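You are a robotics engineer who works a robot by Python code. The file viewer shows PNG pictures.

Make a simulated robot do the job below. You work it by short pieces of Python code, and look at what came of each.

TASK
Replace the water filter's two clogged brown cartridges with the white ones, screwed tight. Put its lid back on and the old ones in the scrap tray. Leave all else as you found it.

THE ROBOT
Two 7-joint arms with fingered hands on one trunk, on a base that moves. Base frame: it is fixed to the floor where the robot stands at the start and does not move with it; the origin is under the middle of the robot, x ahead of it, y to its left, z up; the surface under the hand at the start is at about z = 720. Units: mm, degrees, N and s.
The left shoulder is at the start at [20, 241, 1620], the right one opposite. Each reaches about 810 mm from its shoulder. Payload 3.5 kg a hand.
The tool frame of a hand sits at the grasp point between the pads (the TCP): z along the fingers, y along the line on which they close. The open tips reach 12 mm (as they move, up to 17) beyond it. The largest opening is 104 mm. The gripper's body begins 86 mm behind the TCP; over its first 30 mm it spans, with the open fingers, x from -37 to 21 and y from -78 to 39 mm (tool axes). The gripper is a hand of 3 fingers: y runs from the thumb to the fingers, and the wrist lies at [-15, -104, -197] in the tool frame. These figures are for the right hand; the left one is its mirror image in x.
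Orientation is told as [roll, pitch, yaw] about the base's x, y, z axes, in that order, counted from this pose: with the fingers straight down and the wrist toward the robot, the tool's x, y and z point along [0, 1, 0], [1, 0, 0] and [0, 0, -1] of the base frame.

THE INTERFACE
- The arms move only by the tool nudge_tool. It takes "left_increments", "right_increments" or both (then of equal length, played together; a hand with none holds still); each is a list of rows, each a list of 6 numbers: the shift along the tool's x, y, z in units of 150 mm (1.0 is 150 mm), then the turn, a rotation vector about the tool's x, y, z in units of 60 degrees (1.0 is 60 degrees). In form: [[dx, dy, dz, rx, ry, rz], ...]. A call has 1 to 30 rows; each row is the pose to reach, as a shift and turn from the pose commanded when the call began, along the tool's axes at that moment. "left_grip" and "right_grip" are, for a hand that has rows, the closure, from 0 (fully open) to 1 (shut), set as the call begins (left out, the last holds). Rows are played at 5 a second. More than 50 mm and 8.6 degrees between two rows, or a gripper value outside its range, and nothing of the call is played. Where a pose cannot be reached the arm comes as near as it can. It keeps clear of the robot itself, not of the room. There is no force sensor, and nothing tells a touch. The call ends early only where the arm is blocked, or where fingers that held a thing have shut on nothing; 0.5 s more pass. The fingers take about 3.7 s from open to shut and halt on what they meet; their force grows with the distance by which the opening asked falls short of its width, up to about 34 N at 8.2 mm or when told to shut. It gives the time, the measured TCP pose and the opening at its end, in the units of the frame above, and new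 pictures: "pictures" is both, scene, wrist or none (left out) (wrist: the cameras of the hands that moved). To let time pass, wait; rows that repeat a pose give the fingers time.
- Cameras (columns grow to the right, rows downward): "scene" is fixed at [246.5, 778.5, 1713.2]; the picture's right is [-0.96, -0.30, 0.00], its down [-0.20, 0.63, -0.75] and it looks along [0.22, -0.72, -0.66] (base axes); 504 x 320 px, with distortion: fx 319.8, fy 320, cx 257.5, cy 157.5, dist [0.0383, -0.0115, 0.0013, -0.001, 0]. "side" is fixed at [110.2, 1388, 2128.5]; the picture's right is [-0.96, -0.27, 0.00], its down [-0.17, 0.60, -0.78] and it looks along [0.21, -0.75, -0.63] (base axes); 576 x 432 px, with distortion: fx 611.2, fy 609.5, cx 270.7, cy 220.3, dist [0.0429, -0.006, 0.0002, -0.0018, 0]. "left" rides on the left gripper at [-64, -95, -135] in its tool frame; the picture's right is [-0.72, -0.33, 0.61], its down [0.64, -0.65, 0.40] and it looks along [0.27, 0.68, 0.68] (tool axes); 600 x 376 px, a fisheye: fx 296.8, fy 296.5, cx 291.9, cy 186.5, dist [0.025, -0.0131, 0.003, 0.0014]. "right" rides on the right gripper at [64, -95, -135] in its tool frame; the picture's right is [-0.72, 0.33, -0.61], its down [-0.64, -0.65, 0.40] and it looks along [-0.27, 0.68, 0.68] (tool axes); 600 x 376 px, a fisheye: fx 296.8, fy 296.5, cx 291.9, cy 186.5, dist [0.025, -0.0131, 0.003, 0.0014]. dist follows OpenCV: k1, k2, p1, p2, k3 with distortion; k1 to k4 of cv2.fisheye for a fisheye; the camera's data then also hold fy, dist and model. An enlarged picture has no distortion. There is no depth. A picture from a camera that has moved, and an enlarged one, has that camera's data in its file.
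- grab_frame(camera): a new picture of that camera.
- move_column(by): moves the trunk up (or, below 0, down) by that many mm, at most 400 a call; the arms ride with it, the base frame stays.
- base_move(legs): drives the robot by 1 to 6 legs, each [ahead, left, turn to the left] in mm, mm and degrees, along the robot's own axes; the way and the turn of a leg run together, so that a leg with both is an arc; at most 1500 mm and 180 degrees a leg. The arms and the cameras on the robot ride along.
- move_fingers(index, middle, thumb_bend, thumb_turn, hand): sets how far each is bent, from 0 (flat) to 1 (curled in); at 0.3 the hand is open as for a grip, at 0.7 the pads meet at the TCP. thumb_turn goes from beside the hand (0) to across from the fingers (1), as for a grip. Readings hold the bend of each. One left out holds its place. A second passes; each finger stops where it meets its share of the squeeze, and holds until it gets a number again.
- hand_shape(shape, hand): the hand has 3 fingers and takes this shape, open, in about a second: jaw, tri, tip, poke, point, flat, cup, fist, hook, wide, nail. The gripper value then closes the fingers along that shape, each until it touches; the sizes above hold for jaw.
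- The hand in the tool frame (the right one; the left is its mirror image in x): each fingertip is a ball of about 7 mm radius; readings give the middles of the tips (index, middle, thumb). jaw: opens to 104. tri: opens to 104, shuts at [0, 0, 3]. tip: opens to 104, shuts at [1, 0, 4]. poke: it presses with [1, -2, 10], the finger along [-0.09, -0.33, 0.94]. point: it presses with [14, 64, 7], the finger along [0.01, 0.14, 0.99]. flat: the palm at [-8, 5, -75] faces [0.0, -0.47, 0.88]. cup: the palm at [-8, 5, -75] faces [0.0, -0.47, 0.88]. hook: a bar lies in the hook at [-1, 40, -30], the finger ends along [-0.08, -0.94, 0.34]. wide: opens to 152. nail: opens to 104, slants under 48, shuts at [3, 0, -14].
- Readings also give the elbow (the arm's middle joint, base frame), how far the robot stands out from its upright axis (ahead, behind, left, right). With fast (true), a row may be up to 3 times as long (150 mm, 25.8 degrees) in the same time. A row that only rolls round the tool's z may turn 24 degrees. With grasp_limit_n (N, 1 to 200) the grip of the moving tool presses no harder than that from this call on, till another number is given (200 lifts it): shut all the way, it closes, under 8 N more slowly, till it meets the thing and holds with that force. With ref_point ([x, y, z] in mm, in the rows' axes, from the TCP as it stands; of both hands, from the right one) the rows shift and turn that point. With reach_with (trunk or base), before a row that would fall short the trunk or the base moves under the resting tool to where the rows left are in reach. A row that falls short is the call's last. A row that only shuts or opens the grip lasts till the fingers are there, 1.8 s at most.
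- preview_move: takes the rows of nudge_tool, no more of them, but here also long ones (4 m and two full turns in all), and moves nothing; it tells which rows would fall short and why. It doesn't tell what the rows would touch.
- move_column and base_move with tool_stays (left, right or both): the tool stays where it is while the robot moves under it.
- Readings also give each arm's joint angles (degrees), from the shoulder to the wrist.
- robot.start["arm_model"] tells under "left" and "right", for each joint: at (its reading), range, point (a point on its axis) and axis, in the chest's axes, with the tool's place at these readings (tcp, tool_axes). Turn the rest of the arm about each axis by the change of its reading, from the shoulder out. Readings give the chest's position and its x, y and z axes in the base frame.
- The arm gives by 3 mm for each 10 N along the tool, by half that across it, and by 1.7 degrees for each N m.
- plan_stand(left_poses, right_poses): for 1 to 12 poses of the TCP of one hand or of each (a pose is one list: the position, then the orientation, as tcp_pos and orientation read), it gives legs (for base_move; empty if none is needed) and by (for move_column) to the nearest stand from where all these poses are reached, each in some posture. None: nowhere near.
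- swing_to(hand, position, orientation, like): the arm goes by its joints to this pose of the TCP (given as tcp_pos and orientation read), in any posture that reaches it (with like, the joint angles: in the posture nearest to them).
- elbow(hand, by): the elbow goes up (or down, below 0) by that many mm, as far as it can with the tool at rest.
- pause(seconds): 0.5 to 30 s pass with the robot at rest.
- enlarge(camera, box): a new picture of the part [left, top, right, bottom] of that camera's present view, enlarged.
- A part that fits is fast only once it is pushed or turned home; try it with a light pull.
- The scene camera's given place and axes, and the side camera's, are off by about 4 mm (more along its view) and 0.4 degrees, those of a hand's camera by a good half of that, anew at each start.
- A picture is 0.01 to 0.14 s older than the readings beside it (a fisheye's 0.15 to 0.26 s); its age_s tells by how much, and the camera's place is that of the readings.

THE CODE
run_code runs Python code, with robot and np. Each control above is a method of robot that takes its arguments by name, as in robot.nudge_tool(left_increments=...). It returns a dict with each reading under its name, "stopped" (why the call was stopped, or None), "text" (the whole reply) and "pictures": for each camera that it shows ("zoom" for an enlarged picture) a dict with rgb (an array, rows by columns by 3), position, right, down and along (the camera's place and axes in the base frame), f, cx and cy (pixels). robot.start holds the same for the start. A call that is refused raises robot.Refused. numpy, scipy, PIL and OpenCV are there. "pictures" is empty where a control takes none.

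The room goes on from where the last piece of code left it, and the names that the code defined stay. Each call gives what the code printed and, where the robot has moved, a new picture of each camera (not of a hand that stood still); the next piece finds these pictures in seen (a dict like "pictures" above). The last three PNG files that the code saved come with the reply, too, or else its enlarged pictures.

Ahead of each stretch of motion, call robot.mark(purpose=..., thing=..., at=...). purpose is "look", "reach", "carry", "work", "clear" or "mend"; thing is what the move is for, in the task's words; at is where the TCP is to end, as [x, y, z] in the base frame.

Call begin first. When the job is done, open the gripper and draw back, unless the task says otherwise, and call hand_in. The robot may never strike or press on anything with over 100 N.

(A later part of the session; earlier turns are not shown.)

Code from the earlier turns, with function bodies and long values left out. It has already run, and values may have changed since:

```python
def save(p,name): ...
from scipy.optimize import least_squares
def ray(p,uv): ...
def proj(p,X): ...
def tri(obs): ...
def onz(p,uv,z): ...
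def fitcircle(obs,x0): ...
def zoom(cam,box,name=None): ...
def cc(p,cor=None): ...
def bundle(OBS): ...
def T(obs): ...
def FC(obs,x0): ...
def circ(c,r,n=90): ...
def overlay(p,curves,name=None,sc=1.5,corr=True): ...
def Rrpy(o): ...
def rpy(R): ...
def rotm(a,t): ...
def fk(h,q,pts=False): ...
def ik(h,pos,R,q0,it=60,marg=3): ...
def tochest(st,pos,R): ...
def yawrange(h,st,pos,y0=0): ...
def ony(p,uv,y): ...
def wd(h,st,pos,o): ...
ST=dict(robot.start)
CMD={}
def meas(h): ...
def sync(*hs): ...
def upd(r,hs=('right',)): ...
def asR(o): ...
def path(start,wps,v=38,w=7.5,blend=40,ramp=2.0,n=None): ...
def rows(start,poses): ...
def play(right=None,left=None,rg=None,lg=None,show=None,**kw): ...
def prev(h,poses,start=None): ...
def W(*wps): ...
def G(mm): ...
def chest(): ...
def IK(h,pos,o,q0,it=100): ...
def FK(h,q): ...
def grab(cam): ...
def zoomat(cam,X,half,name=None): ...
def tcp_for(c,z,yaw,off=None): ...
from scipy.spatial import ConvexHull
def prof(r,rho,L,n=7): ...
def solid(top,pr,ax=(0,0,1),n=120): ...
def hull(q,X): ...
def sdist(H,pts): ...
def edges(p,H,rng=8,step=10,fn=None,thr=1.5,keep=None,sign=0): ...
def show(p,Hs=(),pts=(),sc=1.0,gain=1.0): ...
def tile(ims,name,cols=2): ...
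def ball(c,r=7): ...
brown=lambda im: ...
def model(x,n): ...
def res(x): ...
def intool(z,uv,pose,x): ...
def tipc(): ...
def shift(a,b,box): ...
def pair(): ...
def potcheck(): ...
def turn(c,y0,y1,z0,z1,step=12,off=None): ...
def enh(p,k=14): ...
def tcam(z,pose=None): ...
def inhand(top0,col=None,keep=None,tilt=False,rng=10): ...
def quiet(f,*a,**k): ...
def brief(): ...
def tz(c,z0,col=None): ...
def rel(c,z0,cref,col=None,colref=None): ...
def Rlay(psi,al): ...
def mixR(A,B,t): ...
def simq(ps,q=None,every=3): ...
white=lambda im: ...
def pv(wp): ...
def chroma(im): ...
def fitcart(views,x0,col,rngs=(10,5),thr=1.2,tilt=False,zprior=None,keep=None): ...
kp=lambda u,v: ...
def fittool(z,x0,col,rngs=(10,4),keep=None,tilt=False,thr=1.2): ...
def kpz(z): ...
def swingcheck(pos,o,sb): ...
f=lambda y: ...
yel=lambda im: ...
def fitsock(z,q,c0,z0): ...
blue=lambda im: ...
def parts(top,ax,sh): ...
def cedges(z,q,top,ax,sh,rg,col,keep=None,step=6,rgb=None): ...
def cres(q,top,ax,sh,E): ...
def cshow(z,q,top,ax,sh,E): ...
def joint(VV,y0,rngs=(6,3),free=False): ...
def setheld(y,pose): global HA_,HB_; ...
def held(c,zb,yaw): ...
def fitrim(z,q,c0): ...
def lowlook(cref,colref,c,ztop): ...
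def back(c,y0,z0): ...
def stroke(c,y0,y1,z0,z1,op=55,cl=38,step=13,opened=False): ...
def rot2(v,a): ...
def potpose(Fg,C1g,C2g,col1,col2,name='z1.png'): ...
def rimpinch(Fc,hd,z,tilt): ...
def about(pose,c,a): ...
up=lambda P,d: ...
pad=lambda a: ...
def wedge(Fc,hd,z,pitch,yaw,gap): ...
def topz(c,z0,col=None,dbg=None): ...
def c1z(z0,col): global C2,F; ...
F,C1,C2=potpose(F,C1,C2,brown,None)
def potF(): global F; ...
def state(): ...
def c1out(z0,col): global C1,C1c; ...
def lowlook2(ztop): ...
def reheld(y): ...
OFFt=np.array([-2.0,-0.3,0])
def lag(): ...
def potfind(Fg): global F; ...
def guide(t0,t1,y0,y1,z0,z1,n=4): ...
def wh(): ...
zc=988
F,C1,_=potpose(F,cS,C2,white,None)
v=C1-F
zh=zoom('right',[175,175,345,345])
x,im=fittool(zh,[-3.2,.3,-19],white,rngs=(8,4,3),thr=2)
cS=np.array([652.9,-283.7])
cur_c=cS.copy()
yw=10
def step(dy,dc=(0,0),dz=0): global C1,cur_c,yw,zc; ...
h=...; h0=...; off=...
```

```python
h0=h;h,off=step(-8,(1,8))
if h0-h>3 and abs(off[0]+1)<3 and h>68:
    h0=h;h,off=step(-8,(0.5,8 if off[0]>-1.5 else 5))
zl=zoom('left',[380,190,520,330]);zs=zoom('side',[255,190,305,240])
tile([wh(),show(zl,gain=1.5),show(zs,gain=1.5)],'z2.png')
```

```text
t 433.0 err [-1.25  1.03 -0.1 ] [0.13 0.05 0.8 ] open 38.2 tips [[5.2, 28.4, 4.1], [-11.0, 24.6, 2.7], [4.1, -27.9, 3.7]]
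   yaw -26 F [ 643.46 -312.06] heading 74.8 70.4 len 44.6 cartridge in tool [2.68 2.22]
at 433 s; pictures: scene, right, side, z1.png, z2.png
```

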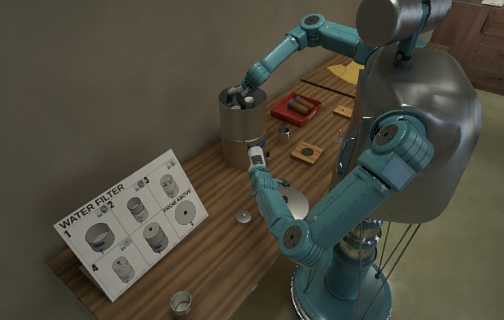

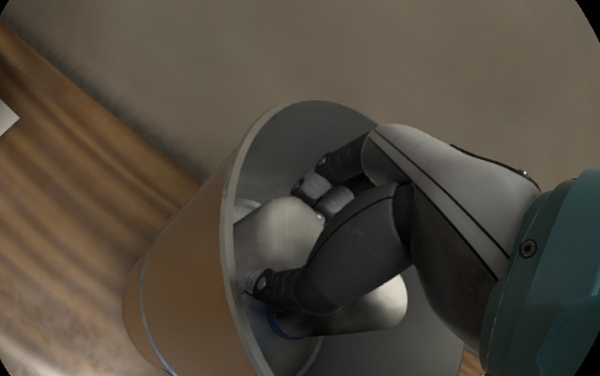

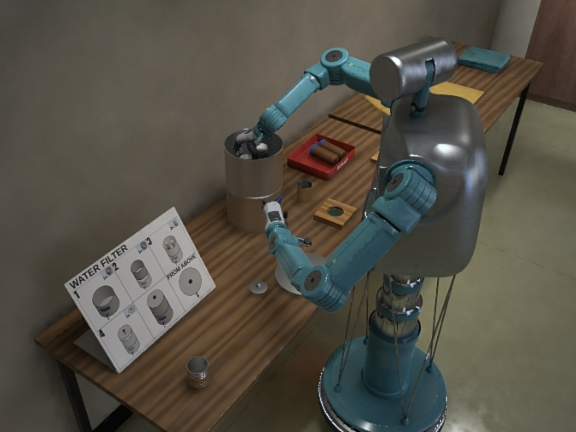

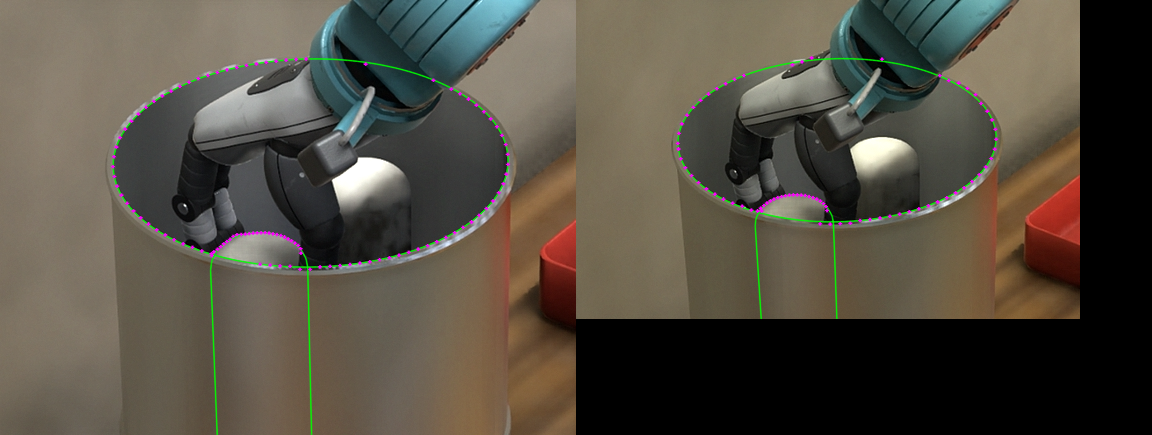

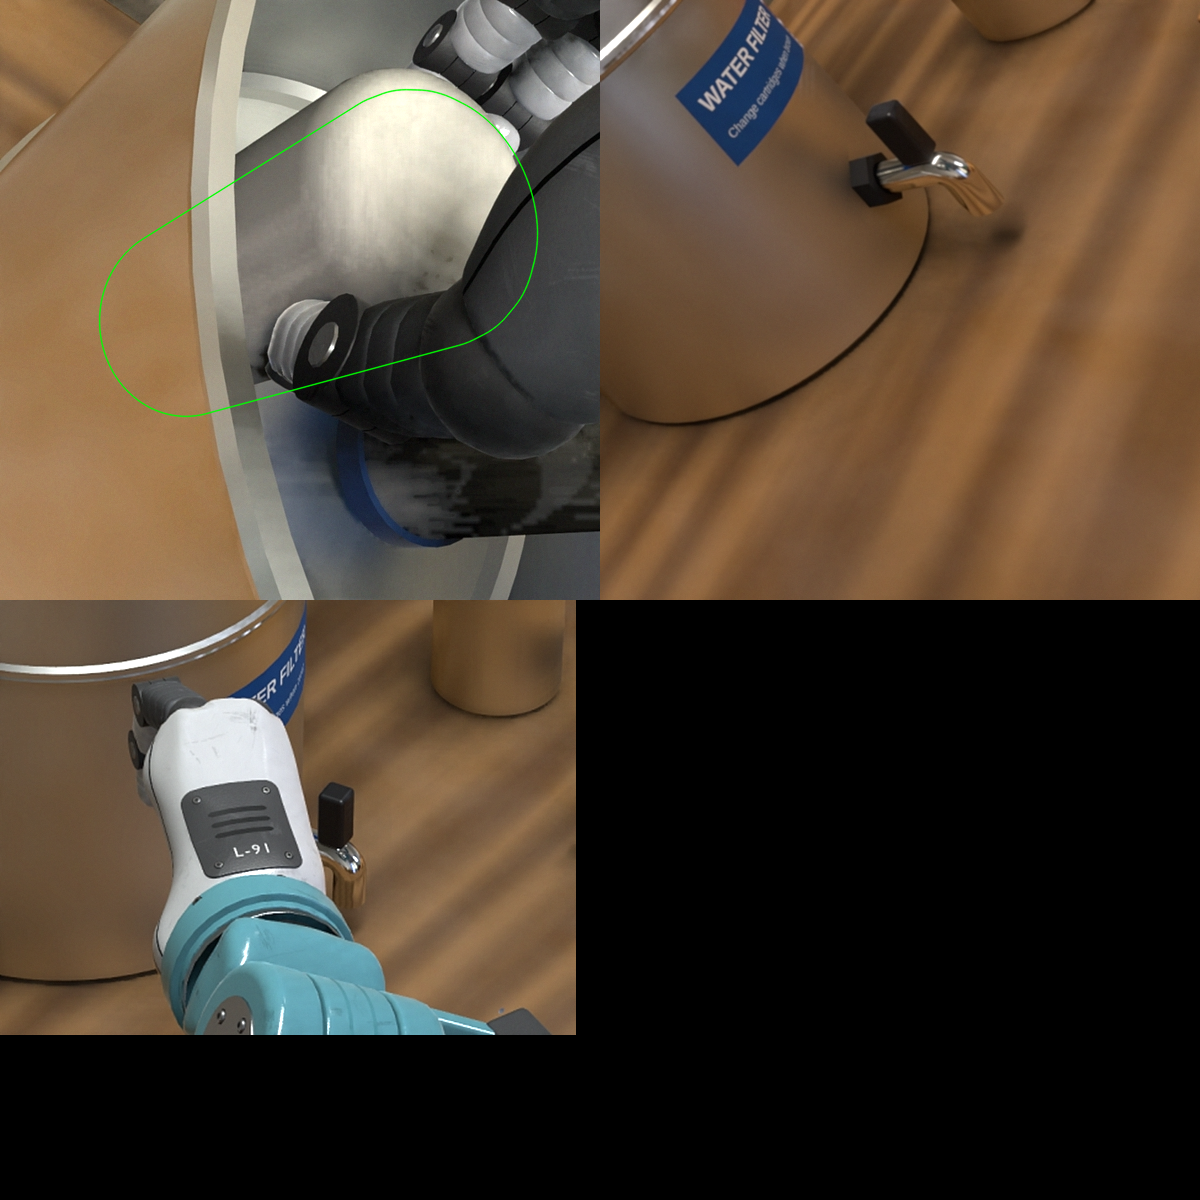

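```python
tp=onz(cc(zs),(336,189),789);print('tap',tp,np.degrees(np.arctan2(*(tp[:2]-F)[::-1]))%360)
h,off=step(-5,(2,13))
i0=wh()
robot.mark(purpose='clear',thing="second white cartridge",at=[657,-258,1075])
quiet(play,right=[CMD['right']],rg=G(57));brief()
F,C1,C2=potpose(F,C1,2*F-C1,white,white)
zs=zoom('side',[255,190,305,240]);zl=zoom('left',[220,40,520,340])
tile([i0,wh(),show(zs,gain=1.5),show(zl,gain=1.5)],'z2.png')
```

```text
tap [ 520.1  -284.52  789.  ] 167.41824463927964
t 434.2 err [-1.79 -2.36 -0.1 ] [0.1  0.17 0.  ] open 38.2 tips [[5.0, 28.2, 3.3], [-12.6, 25.3, 2.8], [1.5, -27.5, 3.2]]
   yaw -31 F [ 640.75 -302.23] heading 70.0 65.2 len 44.8 cartridge in tool [-1.66  3.36]
t 435.5 err [-0.29 -0.36 -0.2 ] [0.05 0.09 0.  ] open 58.4 tips [[5.6, 35.6, 4.6], [-10.9, 36.2, 4.2], [0.9, -37.0, 3.5]]
[[ 640.89 -302.18  659.4  -261.68  622.14 -341.13]
 [ 640.59 -302.29  658.89 -261.64  621.78 -340.93]]
pair heading 64.9 len 87.7
at 436 s; pictures: scene, right, side, z1.png, z2.png
```

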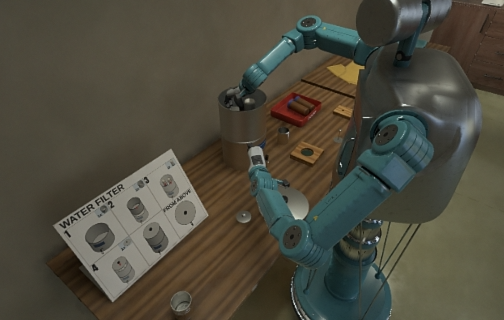

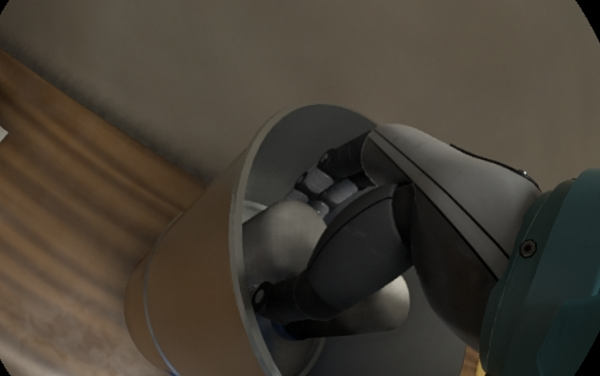

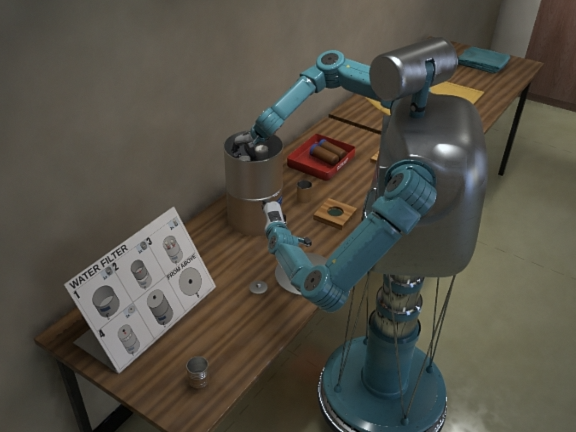

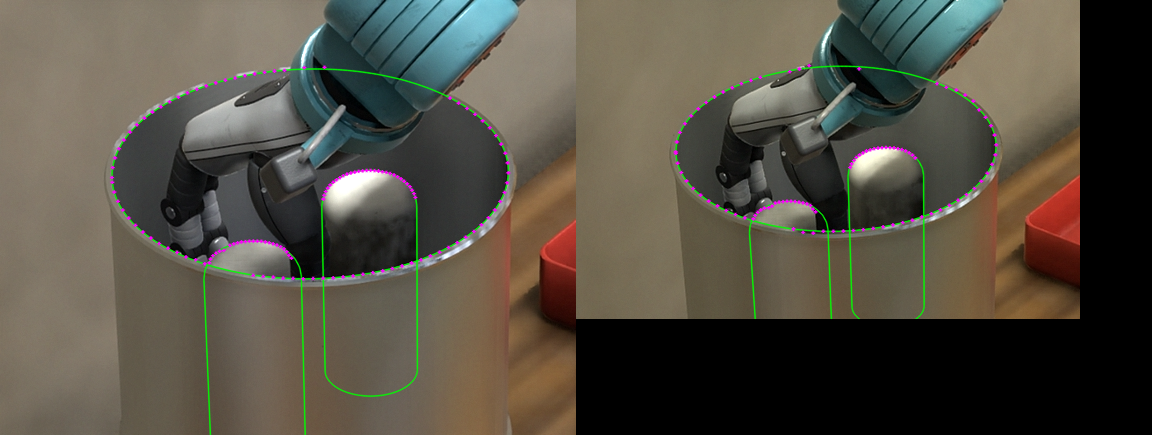

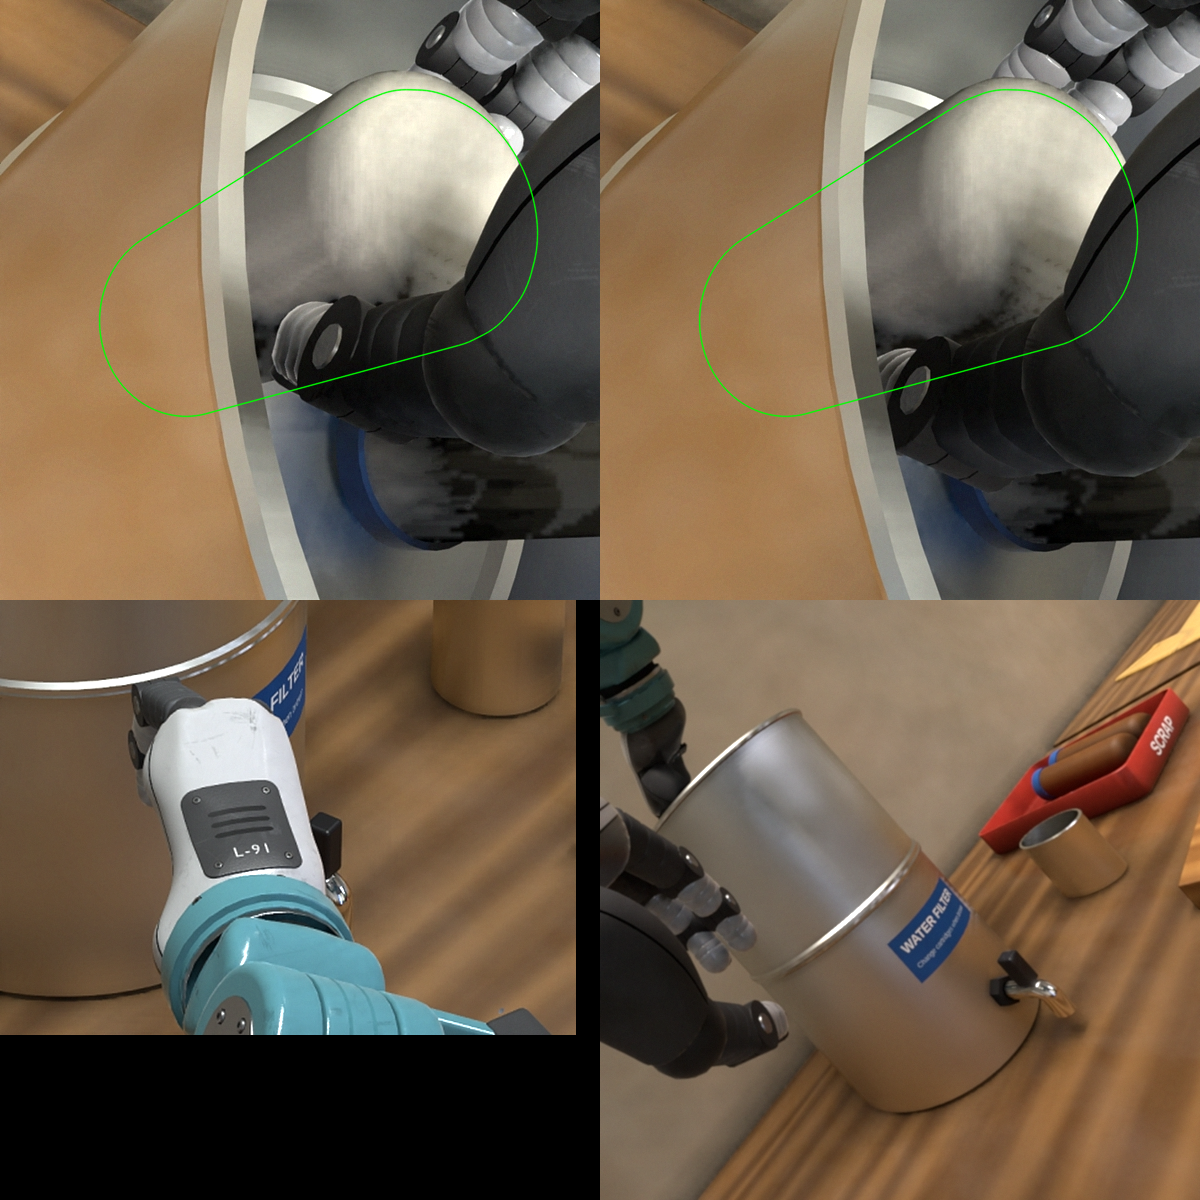

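```python
c=C1+[-.3,-.2];LH=(np.array([470,210,1000.]),Rrpy([0,-20,-30]))
Rr=[tcp_for(c,989,-31)]+path(tcp_for(c,989,-31),W(tcp_for(c,1050,-31),tcp_for(c+[-25,5],1095,-15)),v=14,blend=12)
L=path(CMD['left'],[LH],v=30);N=max(len(L),len(Rr))
r=robot.preview_move(left_increments=rows(CMD['left'],pad(L)),right_increments=rows(CMD['right'],pad(Rr)));print(r['text'][:200])
if 'every row' in r['text']:
    play(left=L,right=Rr)
    F,C1,C2=potpose(F,C1,C2,white,white)
    zl_l=zoomat('left',[391,-62,750],75);zs_l3=zoomat('side',[391,-62,750],40);zc_l3=zoomat('scene',[391,-62,750],35);zr_l4=zoomat('right',[391,-62,750],60)
    tile([show(z,[hull(cc(z),circ([391.5,-62.6,755],17))],gain=1.2) for z in (zl_l,zr_l4,zs_l3,zc_l3)],'z2.png')
```

```text
every row is in reach
left fingertips at the last pose, as now bent (base frame): [[482.0, 194.0, 1003.0], [491.0, 209.0, 1003.0], [452.0, 219.0, 990.0]]
right fingertips at the last pose, as now bent
t 438.3 stopped: None chest [105.4, -55.7, 1282.6]
  left [467.4, 210.2, 1000.2] [-0.2, -20.1, -29.7] open 25.7 q [32.0, 80.7, -54.2, 132.1, -148.5, 24.9, -138.9] elb [127.8, 481.5, 1224.4]
  right [635.0, -255.6, 1094.9] [-0.2, -0.2, -14.9] open 58.8 q [109.7, 47.0, -107.7, 108.0, 60.5, -76.0, 86.3] elb [383.4, -472.3, 1335.5]
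   err left [-2.6  0.2  0.2] [-0.21  0.01  0.23]
   err right [ 0.48 -0.11 -0.1 ] [-0.24 -0.14  0.1 ]
[[ 640.93 -302.06  659.43 -261.86  622.06 -341.03]
 [ 640.57 -302.18  659.04 -261.75  621.88 -340.81]]
pair heading 64.8 len 87.5
at 438 s; pictures: scene, right, left, side, z1.png, z2.png
```

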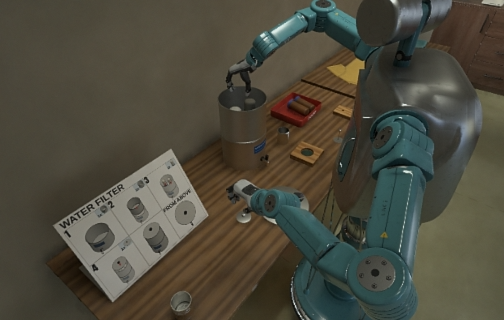

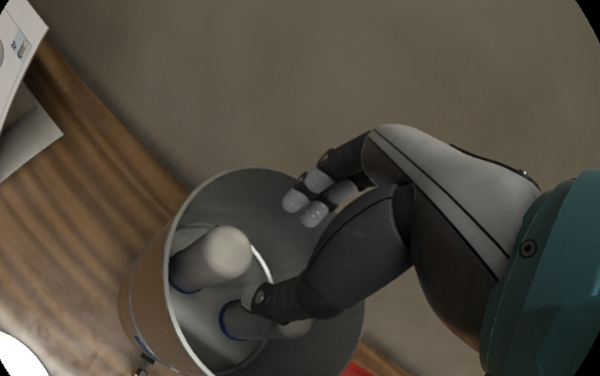

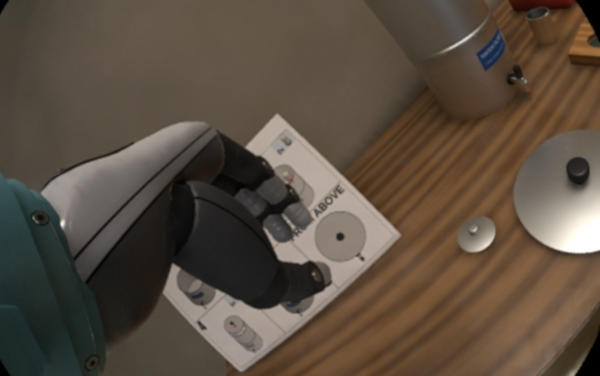

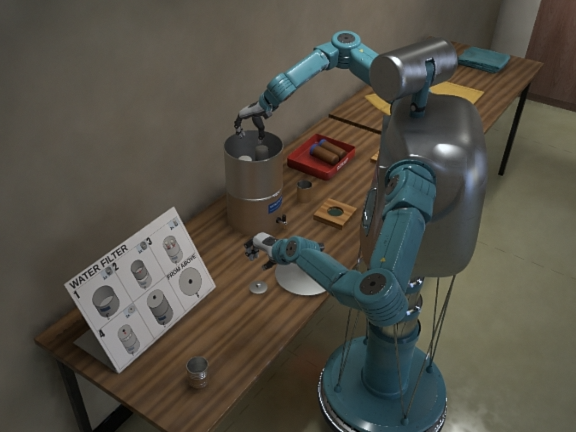

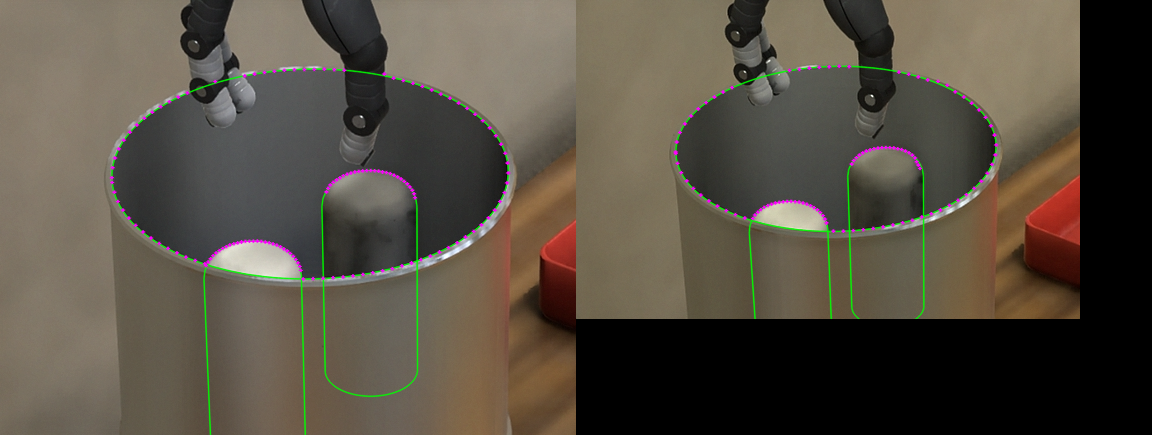

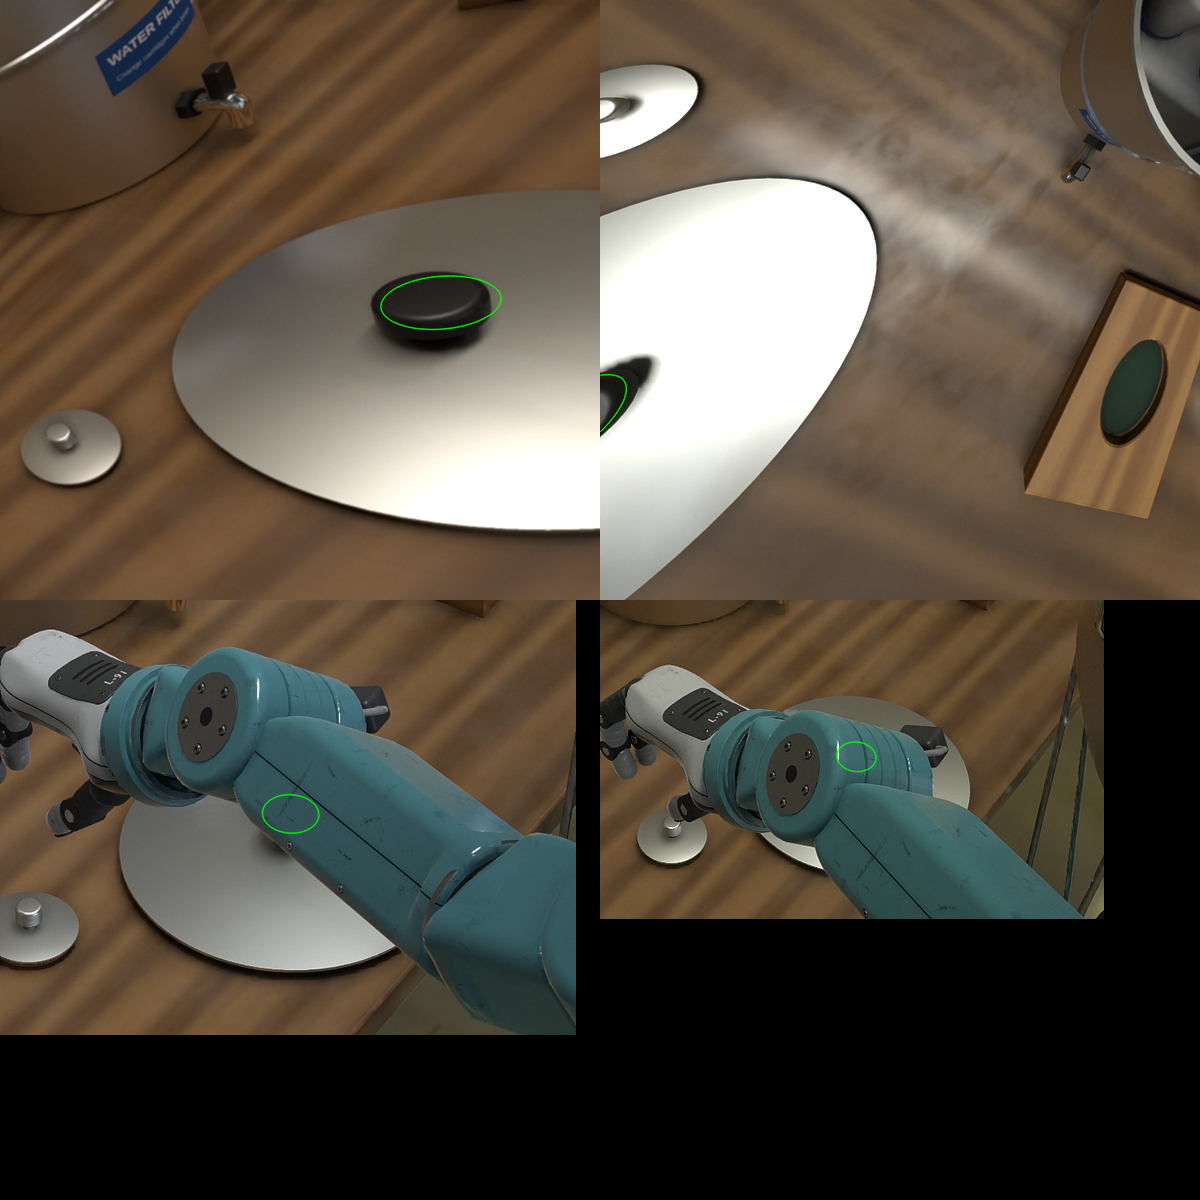

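```python
print(CMD['right'][0], rpy(CMD['right'][1]))
print(CMD['left'][0], rpy(CMD['left'][1]))
print(ST['text'] if 'text' in ST else ST)
from PIL import Image
ps=[grab(c) for c in ('scene','side','left','right')]
for p,c in zip(ps,('scene','side','left','right')): print(c,p['rgb'].shape)
im=Image.new('RGB',(1200,820))
im.paste(Image.fromarray(ps[0]['rgb']),(0,0));im.paste(Image.fromarray(ps[1]['rgb']),(600,0));im.paste(Image.fromarray(ps[2]['rgb']),(0,440));im.paste(Image.fromarray(ps[3]['rgb']),(600,440))
im.save('all.png')
```

```text
[ 634.52 -255.49 1095.  ] [  0.   0. -15.]
[ 470.  210. 1000.] [ -0. -20. -30.]
time_s: 438.3
left_tcp_pos: [467.4, 210.2, 1000.2]
left_orientation: [-0.2, -20.1, -29.7]
left_opening: 25.7
left_shape: jaw
left_bend: [0.6, 0.6, 0.61, 1.0]
left_fingertips: [[-6.1, 20.3, 3.2], [9.9, 19.5, 4.3], [-0.4, -21.0, 2.8]]
left_joint angles: [32.0, 80.7, -54.2, 132.1, -148.5, 24.9, -138.9]
left_elbow: [127.8, 481.5, 1224.4]
right_tcp_pos: [635.0, -255.6, 1094.9]
right_orientation: [-0.2, -0.2, -14.9]
right_opening: 58.8
right_shape: jaw
right_bend: [0.48, 0.48, 0.47, 0.99]
right_fingertips: [[5.6, 35.6, 4.6], [-10.9, 36.2, 4.2], [0.9, -37.0, 3.5]]
right_joint angles: [109.7, 47.0, -107.7, 108.0, 60.5, -76.0, 86.3]
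right_elbow: [383.4, -472.3, 1335.5]
left joints allow a turn about the tool's z of: [0.0, -30.0]
right joints allow a turn about the tool's z of: [130.0, -160.0]
trunk travel left (down, up): [-375.0, 379.0]
robot x, y, heading: [78.4, -58.5, 4.8]
stands out: [601.0, 240.0, 603.0, 513.0]
chest position: [105.4, -55.7, 1282.6]
chest axes: [[0.9935, 0.0861, -0.0745], [-0.0864, 0.9963, 0.0], [0.0742, 0.0065, 0.9972]]
scene (320, 504, 3)
side (432, 576, 3)
left (376, 600, 3)
right (376, 600, 3)
at 438 s; pictures: all.png
```

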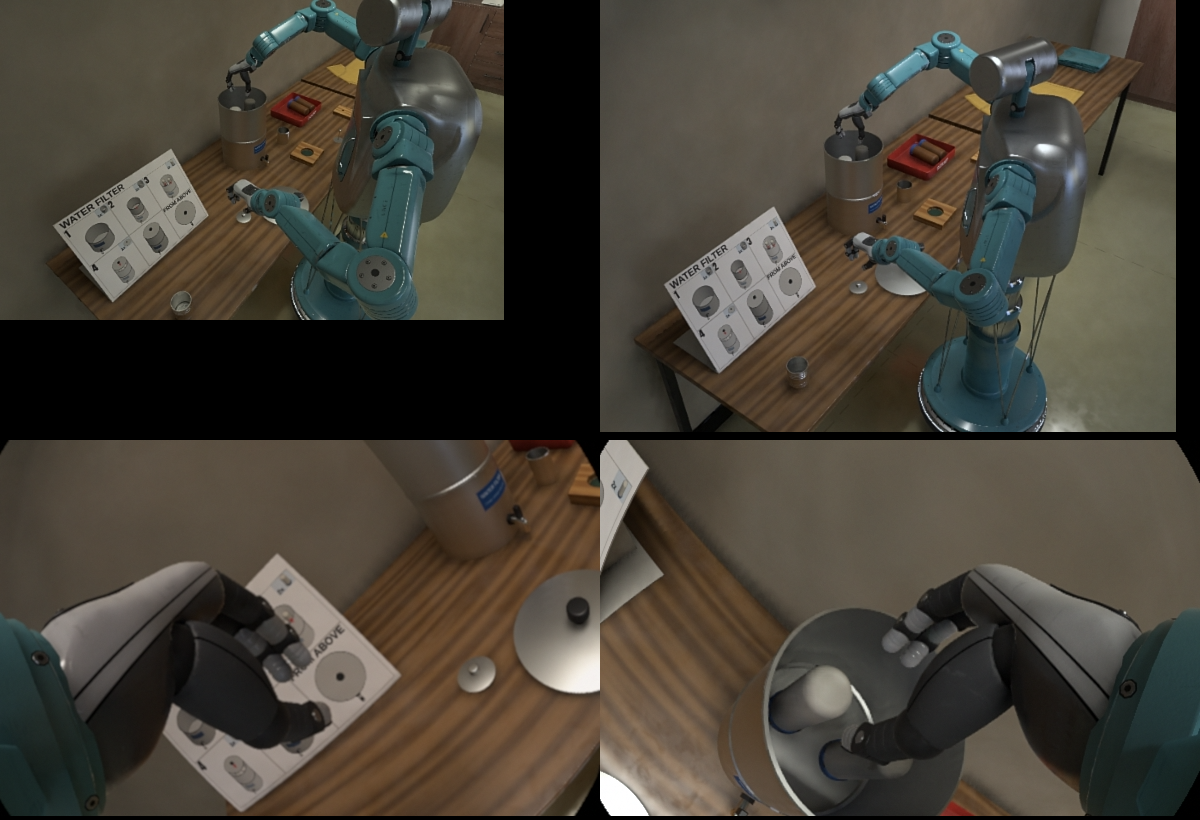

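```python
z1=zoom('scene',[45,140,215,310])
z2=zoomat('left',[393,-61,750],50)
z3=zoomat('side',[640,-302,1000],60)
tile([z1['rgb'],z2['rgb'],z3['rgb']],'a.png',3)
K=np.array([393.,-61.])
for yaw in (0,10,20,35,50):
    p,R=tcp_for(K,800,yaw)
    p2,_=tcp_for(K,754,yaw)
    wps=W(((520,-170,1095),[0,0,(yaw-15)/2]),((p[0]+20,p[1]-15,950),R),(p,R),(p2,R))
    print(yaw,pv(wps))
r=robot.preview_move(right_increments=rows(CMD['right'],wps));print(r['text'])
```

```text
0 every row is in reach
10 every row is in reach
20 every row is in reach
35 every row is in reach
50 every row is in reach
every row is in reach
right fingertips at the last pose, as now bent (base frame): [[411.0, -28.0, 750.0], [424.0, -39.0, 750.0], [367.0, -87.0, 751.0]]
at 438 s; pictures: scene, side, a.png
```

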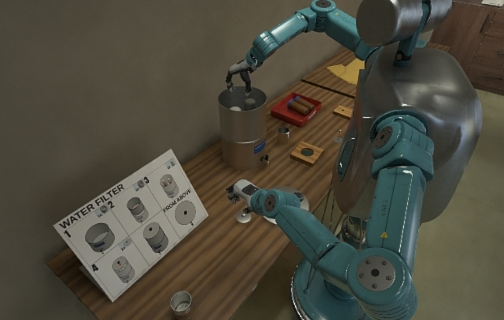

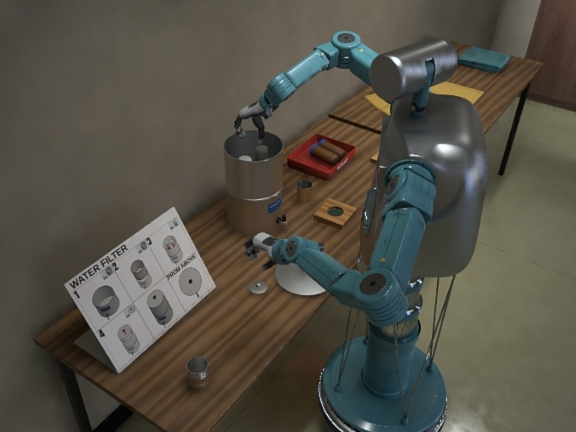

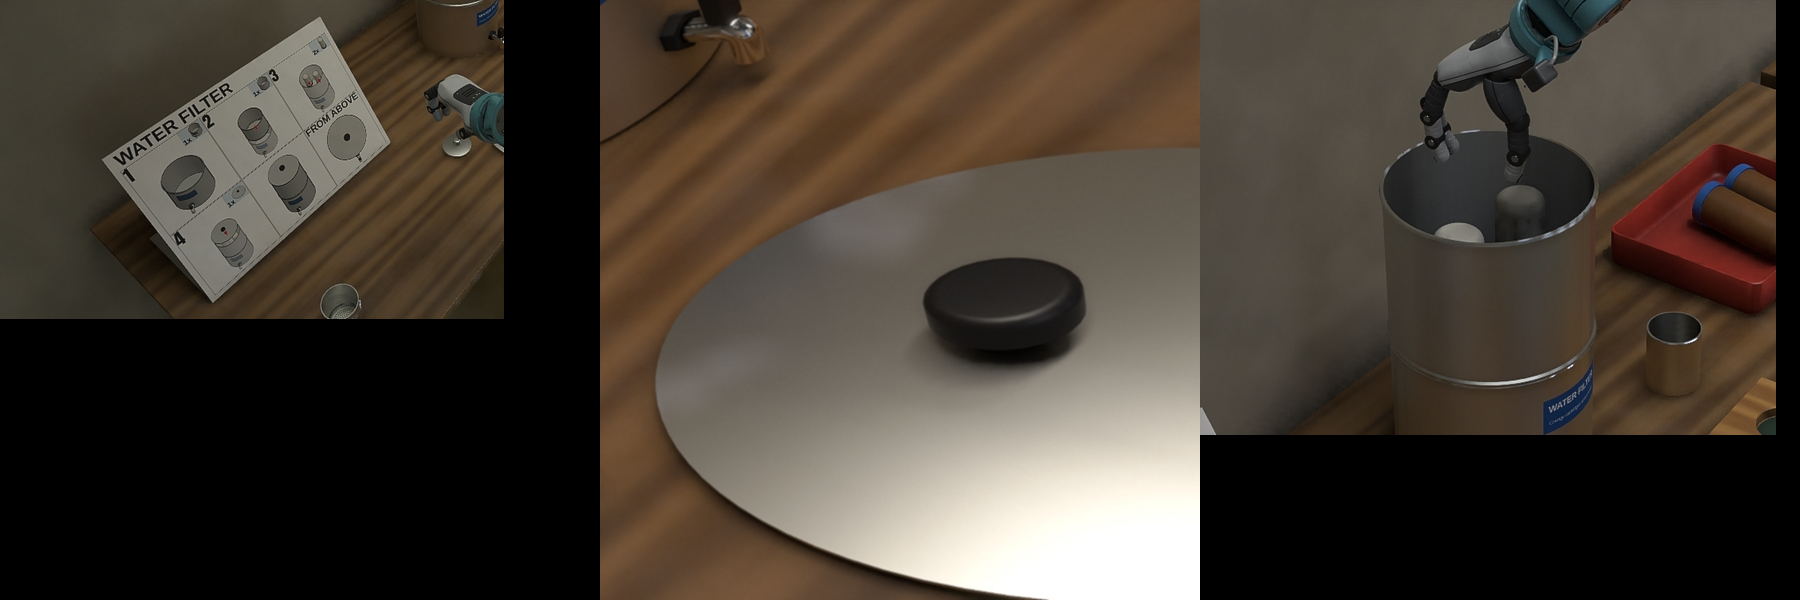

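```python
YL=30
p,R=tcp_for(K,795,YL)
print(pv(W((tcp_for(F,1114,20)),(tcp_for(F,1068,20)))))
robot.mark(purpose='reach',thing='lid',at=[float(p[0]),float(p[1]),754.])
ps=path(CMD['right'],W(((500,-150,1090),[0,0,8]),((p[0]+8,p[1]-6,930),R),(p,R)),v=36,w=7,blend=70)
print(len(ps))
r=play(right=ps+[ps[-1]])
brief()
g=grab('right')
z=zoomat('right',[K[0],K[1],750],45,'knob.png')
```

```text
every row is in reach
17
t 442.3 stopped: None chest [106.2, -57.9, 1279.4]
  right [391.7, -60.2, 795.7] [0.0, 0.1, 29.9] open 58.6 q [67.6, 18.9, -126.3, 112.7, 4.4, -68.8, 104.7] elb [401.7, -349.6, 1134.8]
   err right [-0.81 -0.65  0.7 ] [-0.05  0.09 -0.1 ]
t 442.3 err [-0.81 -0.65  0.7 ] [-0.05  0.09 -0.1 ] open 58.6 tips [[5.6, 35.6, 4.6], [-10.9, 36.2, 4.2], [0.9, -37.0, 3.5]]
at 442 s; pictures: scene, right, side, knob.png
```

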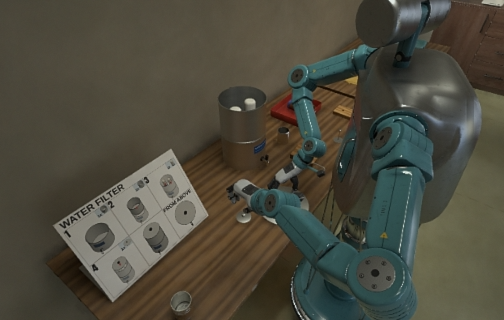

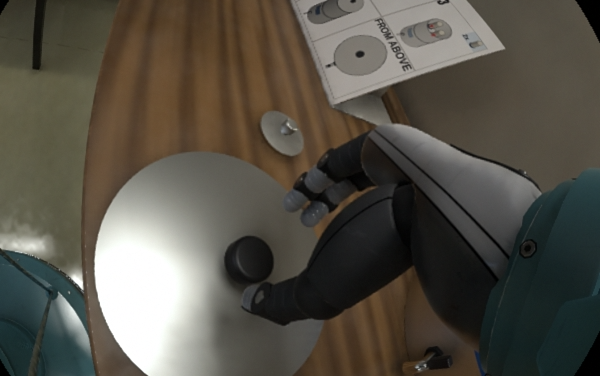

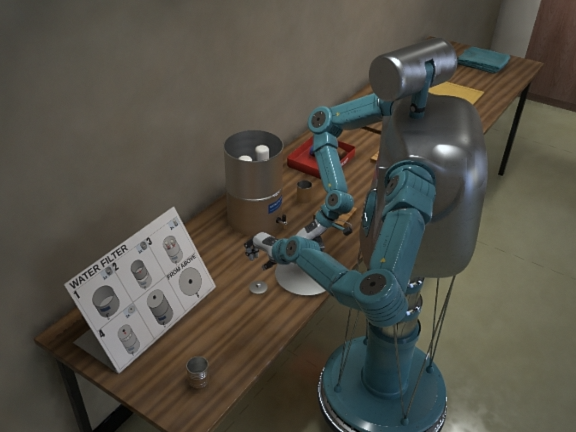

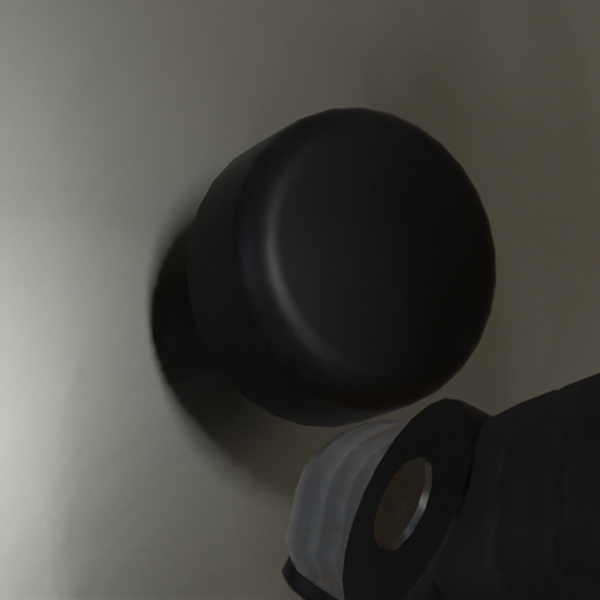

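```python
gR=tcam(grab('right'),CMD['right']);zR=tcam(zoomat('right',[K[0],K[1],750],45),CMD['right'])
gL=cc(grab('left'));zL=cc(zoomat('left',[K[0],K[1],770],50))
zS=cc(zoomat('side',[K[0],K[1],750],48))
ims=[]
for q in (gR,zR,zL,zS):
    Hs=[proj(q,circ([K[0],K[1],z],r)) for z,r in ((757,15),(754,17),(743,15),(722,102))]
    ims.append(show(q,Hs,gain=1.4))
tile(ims,'a.png',2)
```

```text
at 442 s; pictures: a.png
```

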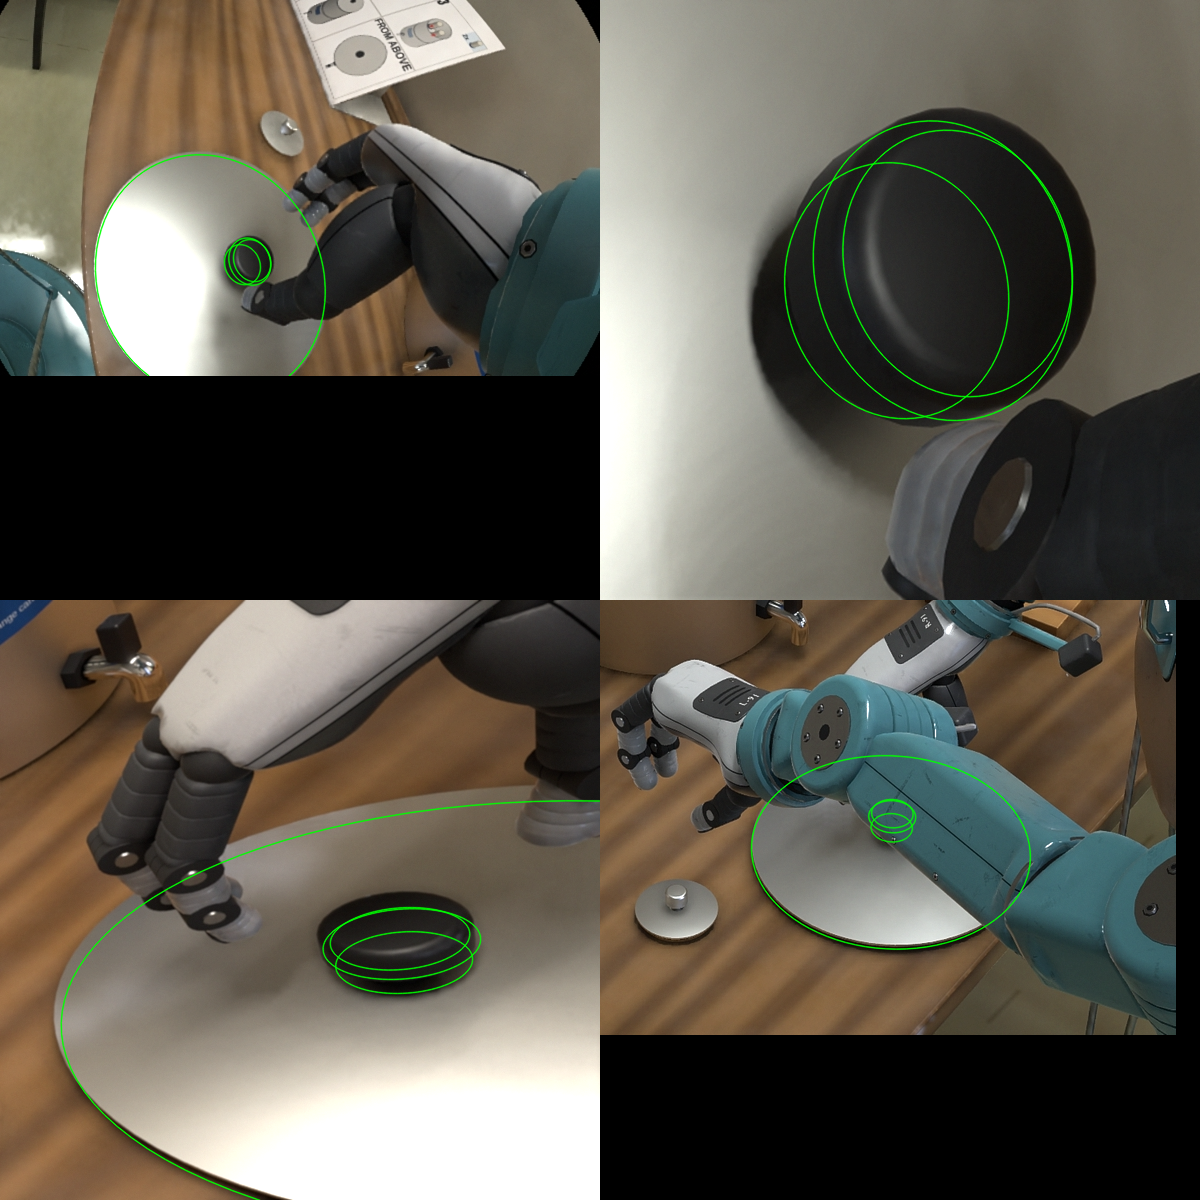

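```python
KP=[(0,14.0),(-0.9,16.1),(-3,17.),(-12,15.5)]
def lidviews(c,zr,pose,angs=(0,45,90,135,180,225,270,315),half=42):
    g=tcam(grab('right'),pose);out=[]
    for a in angs:
        X=[c[0]+102*np.cos(np.radians(a)),c[1]+102*np.sin(np.radians(a)),zr]
        u,v=proj(g,X)[0]
        if not(0<u<600 and 0<v<376): continue
        u=np.clip(u,half,600-half);v=np.clip(v,half,376-half)
        z=zoom('right',[u-half,v-half,u+half,v+half]);out.append((a,z,tcam(z,pose)))
    return out
V=lidviews(K,726,CMD['right'])
ims=[];E=[]
for a,z,q in V:
    H=proj(q,circ([K[0],K[1],726],102,720))
    # keep only the part in front of the camera
    Xc=circ([K[0],K[1],726],102,720);ok=((Xc-q['position'])@q['along'])>30
    H=H[ok];H=H[ConvexHull(H).vertices]
    e=edges(z,H,16,14,thr=2)
    E.append(e);ims.append(show(q,[H],[e] if len(e) else [],sc=0.7));print(a,len(e))
tile(ims,'a.png',4)
```

```text
0 32
45 48
90 42
135 46
180 42
270 34
315 15
at 442 s; pictures: a.png
```

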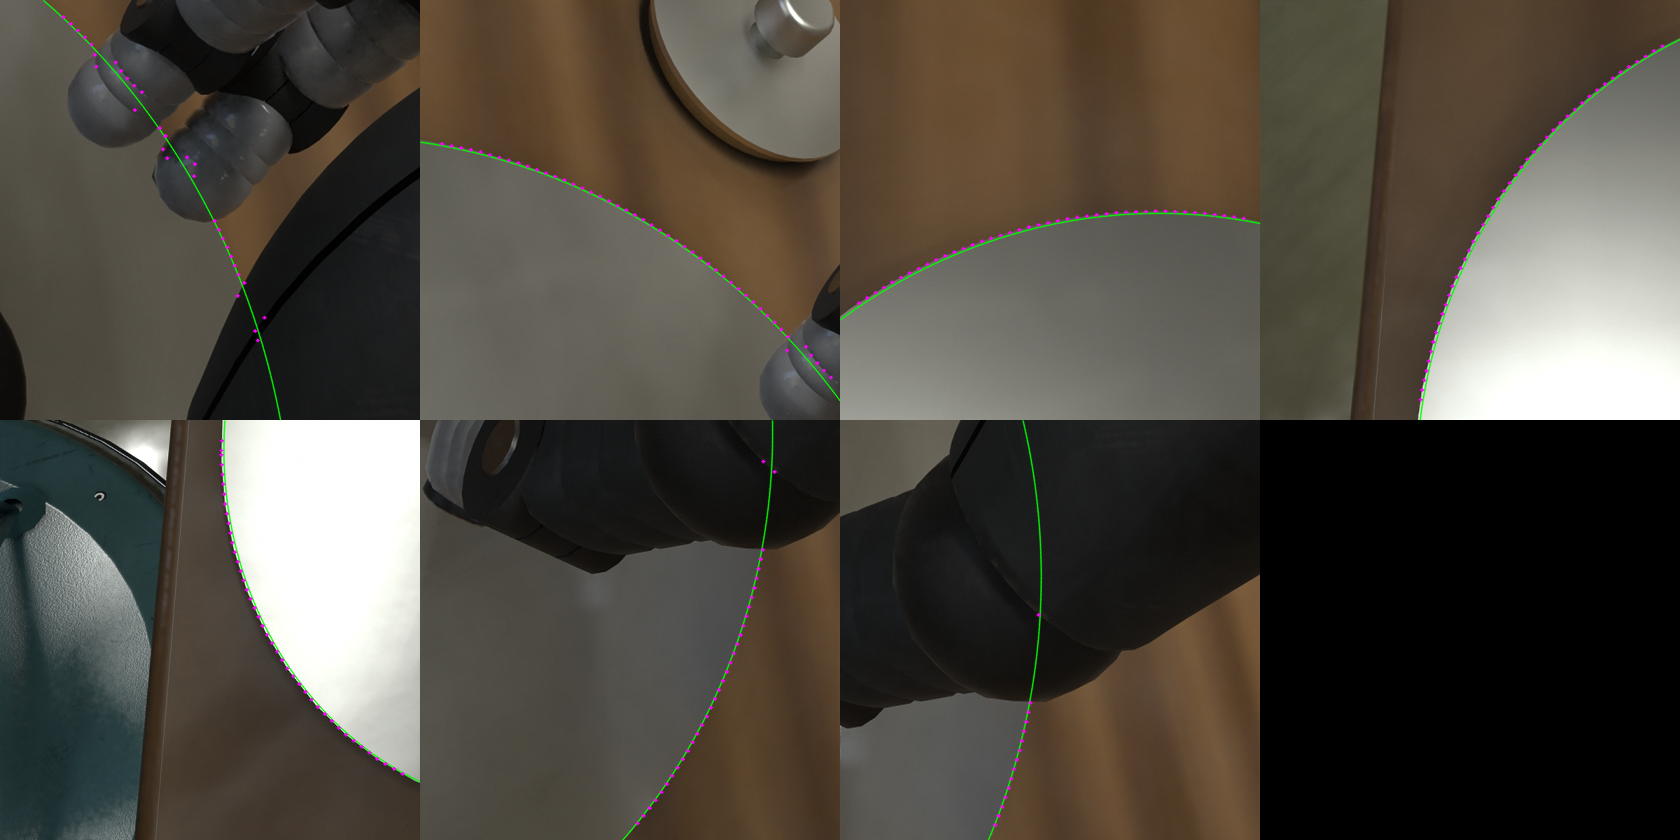

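```python
def rays_of(V,E):
    O=[];D=[]
    for (a,z,q),e in zip(V,E):
        for uv in e:
            o,d=ray(q,uv);O.append(o);D.append(d)
    return np.array(O),np.array(D)
def rimres(x,O,D,r):
    c=np.array(x[:3]);n=np.array([x[3],x[4],1.]) if len(x)>3 else np.array([0,0,1.]);n=n/np.linalg.norm(n)
    t=((c-O)@n)/(D@n);P=O+D*t[:,None];return np.linalg.norm(P-c,axis=1)-r
O,D=rays_of(V,E)
for r_ in (101.5,102,102.5,103):
    s=least_squares(rimres,[K[0],K[1],726],args=(O,D,r_),loss='cauchy',f_scale=.1)
    s5=least_squares(rimres,[*s.x,0,0],args=(O,D,r_),loss='cauchy',f_scale=.1)
    print(r_,s.x,np.median(np.abs(s.fun)).round(3),s5.x[:3],np.degrees(s5.x[3:]),np.median(np.abs(s5.fun)).round(3))
# knob silhouette
zr_=zoomat('right',[K[0],K[1],750],45);qr=tcam(zr_,CMD['right'])
x=np.array([393,-61,761.5])
keep=lambda u,v: (u>230 and v<400) or v<200
for rg in (14,5):
    e=edges(zr_,hull(qr,solid(x,KP)),rg,10,thr=1.5,keep=keep)
    s=least_squares(lambda y:sdist(hull(qr,solid([y[0],y[1],x[2]],KP)),e),x[:2],loss='cauchy');x[:2]=s.x
print('knob right',x,np.median(np.abs(s.fun)))
zl_=zoomat('left',[K[0],K[1],760],40);ql=cc(zl_)
tile([show(qr,[hull(qr,solid(x,KP))],[e],gain=2),show(ql,[hull(ql,solid(x,KP))],gain=2)],'a.png')
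```

```text
101.5 [392.1  -60.78 727.57] 0.037 [392.13 -60.75 727.6 ] [0.05 0.03] 0.032
102 [392.67 -60.83 726.57] 0.037 [392.69 -60.8  726.61] [0.05 0.03] 0.033
102.5 [393.23 -60.88 725.57] 0.038 [393.25 -60.85 725.61] [0.05 0.03] 0.033
103 [393.79 -60.93 724.57] 0.038 [393.82 -60.89 724.61] [0.05 0.03] 0.033
knob right [392.89 -60.71 761.5 ] 0.2604320173499559
at 442 s; pictures: a.png
```

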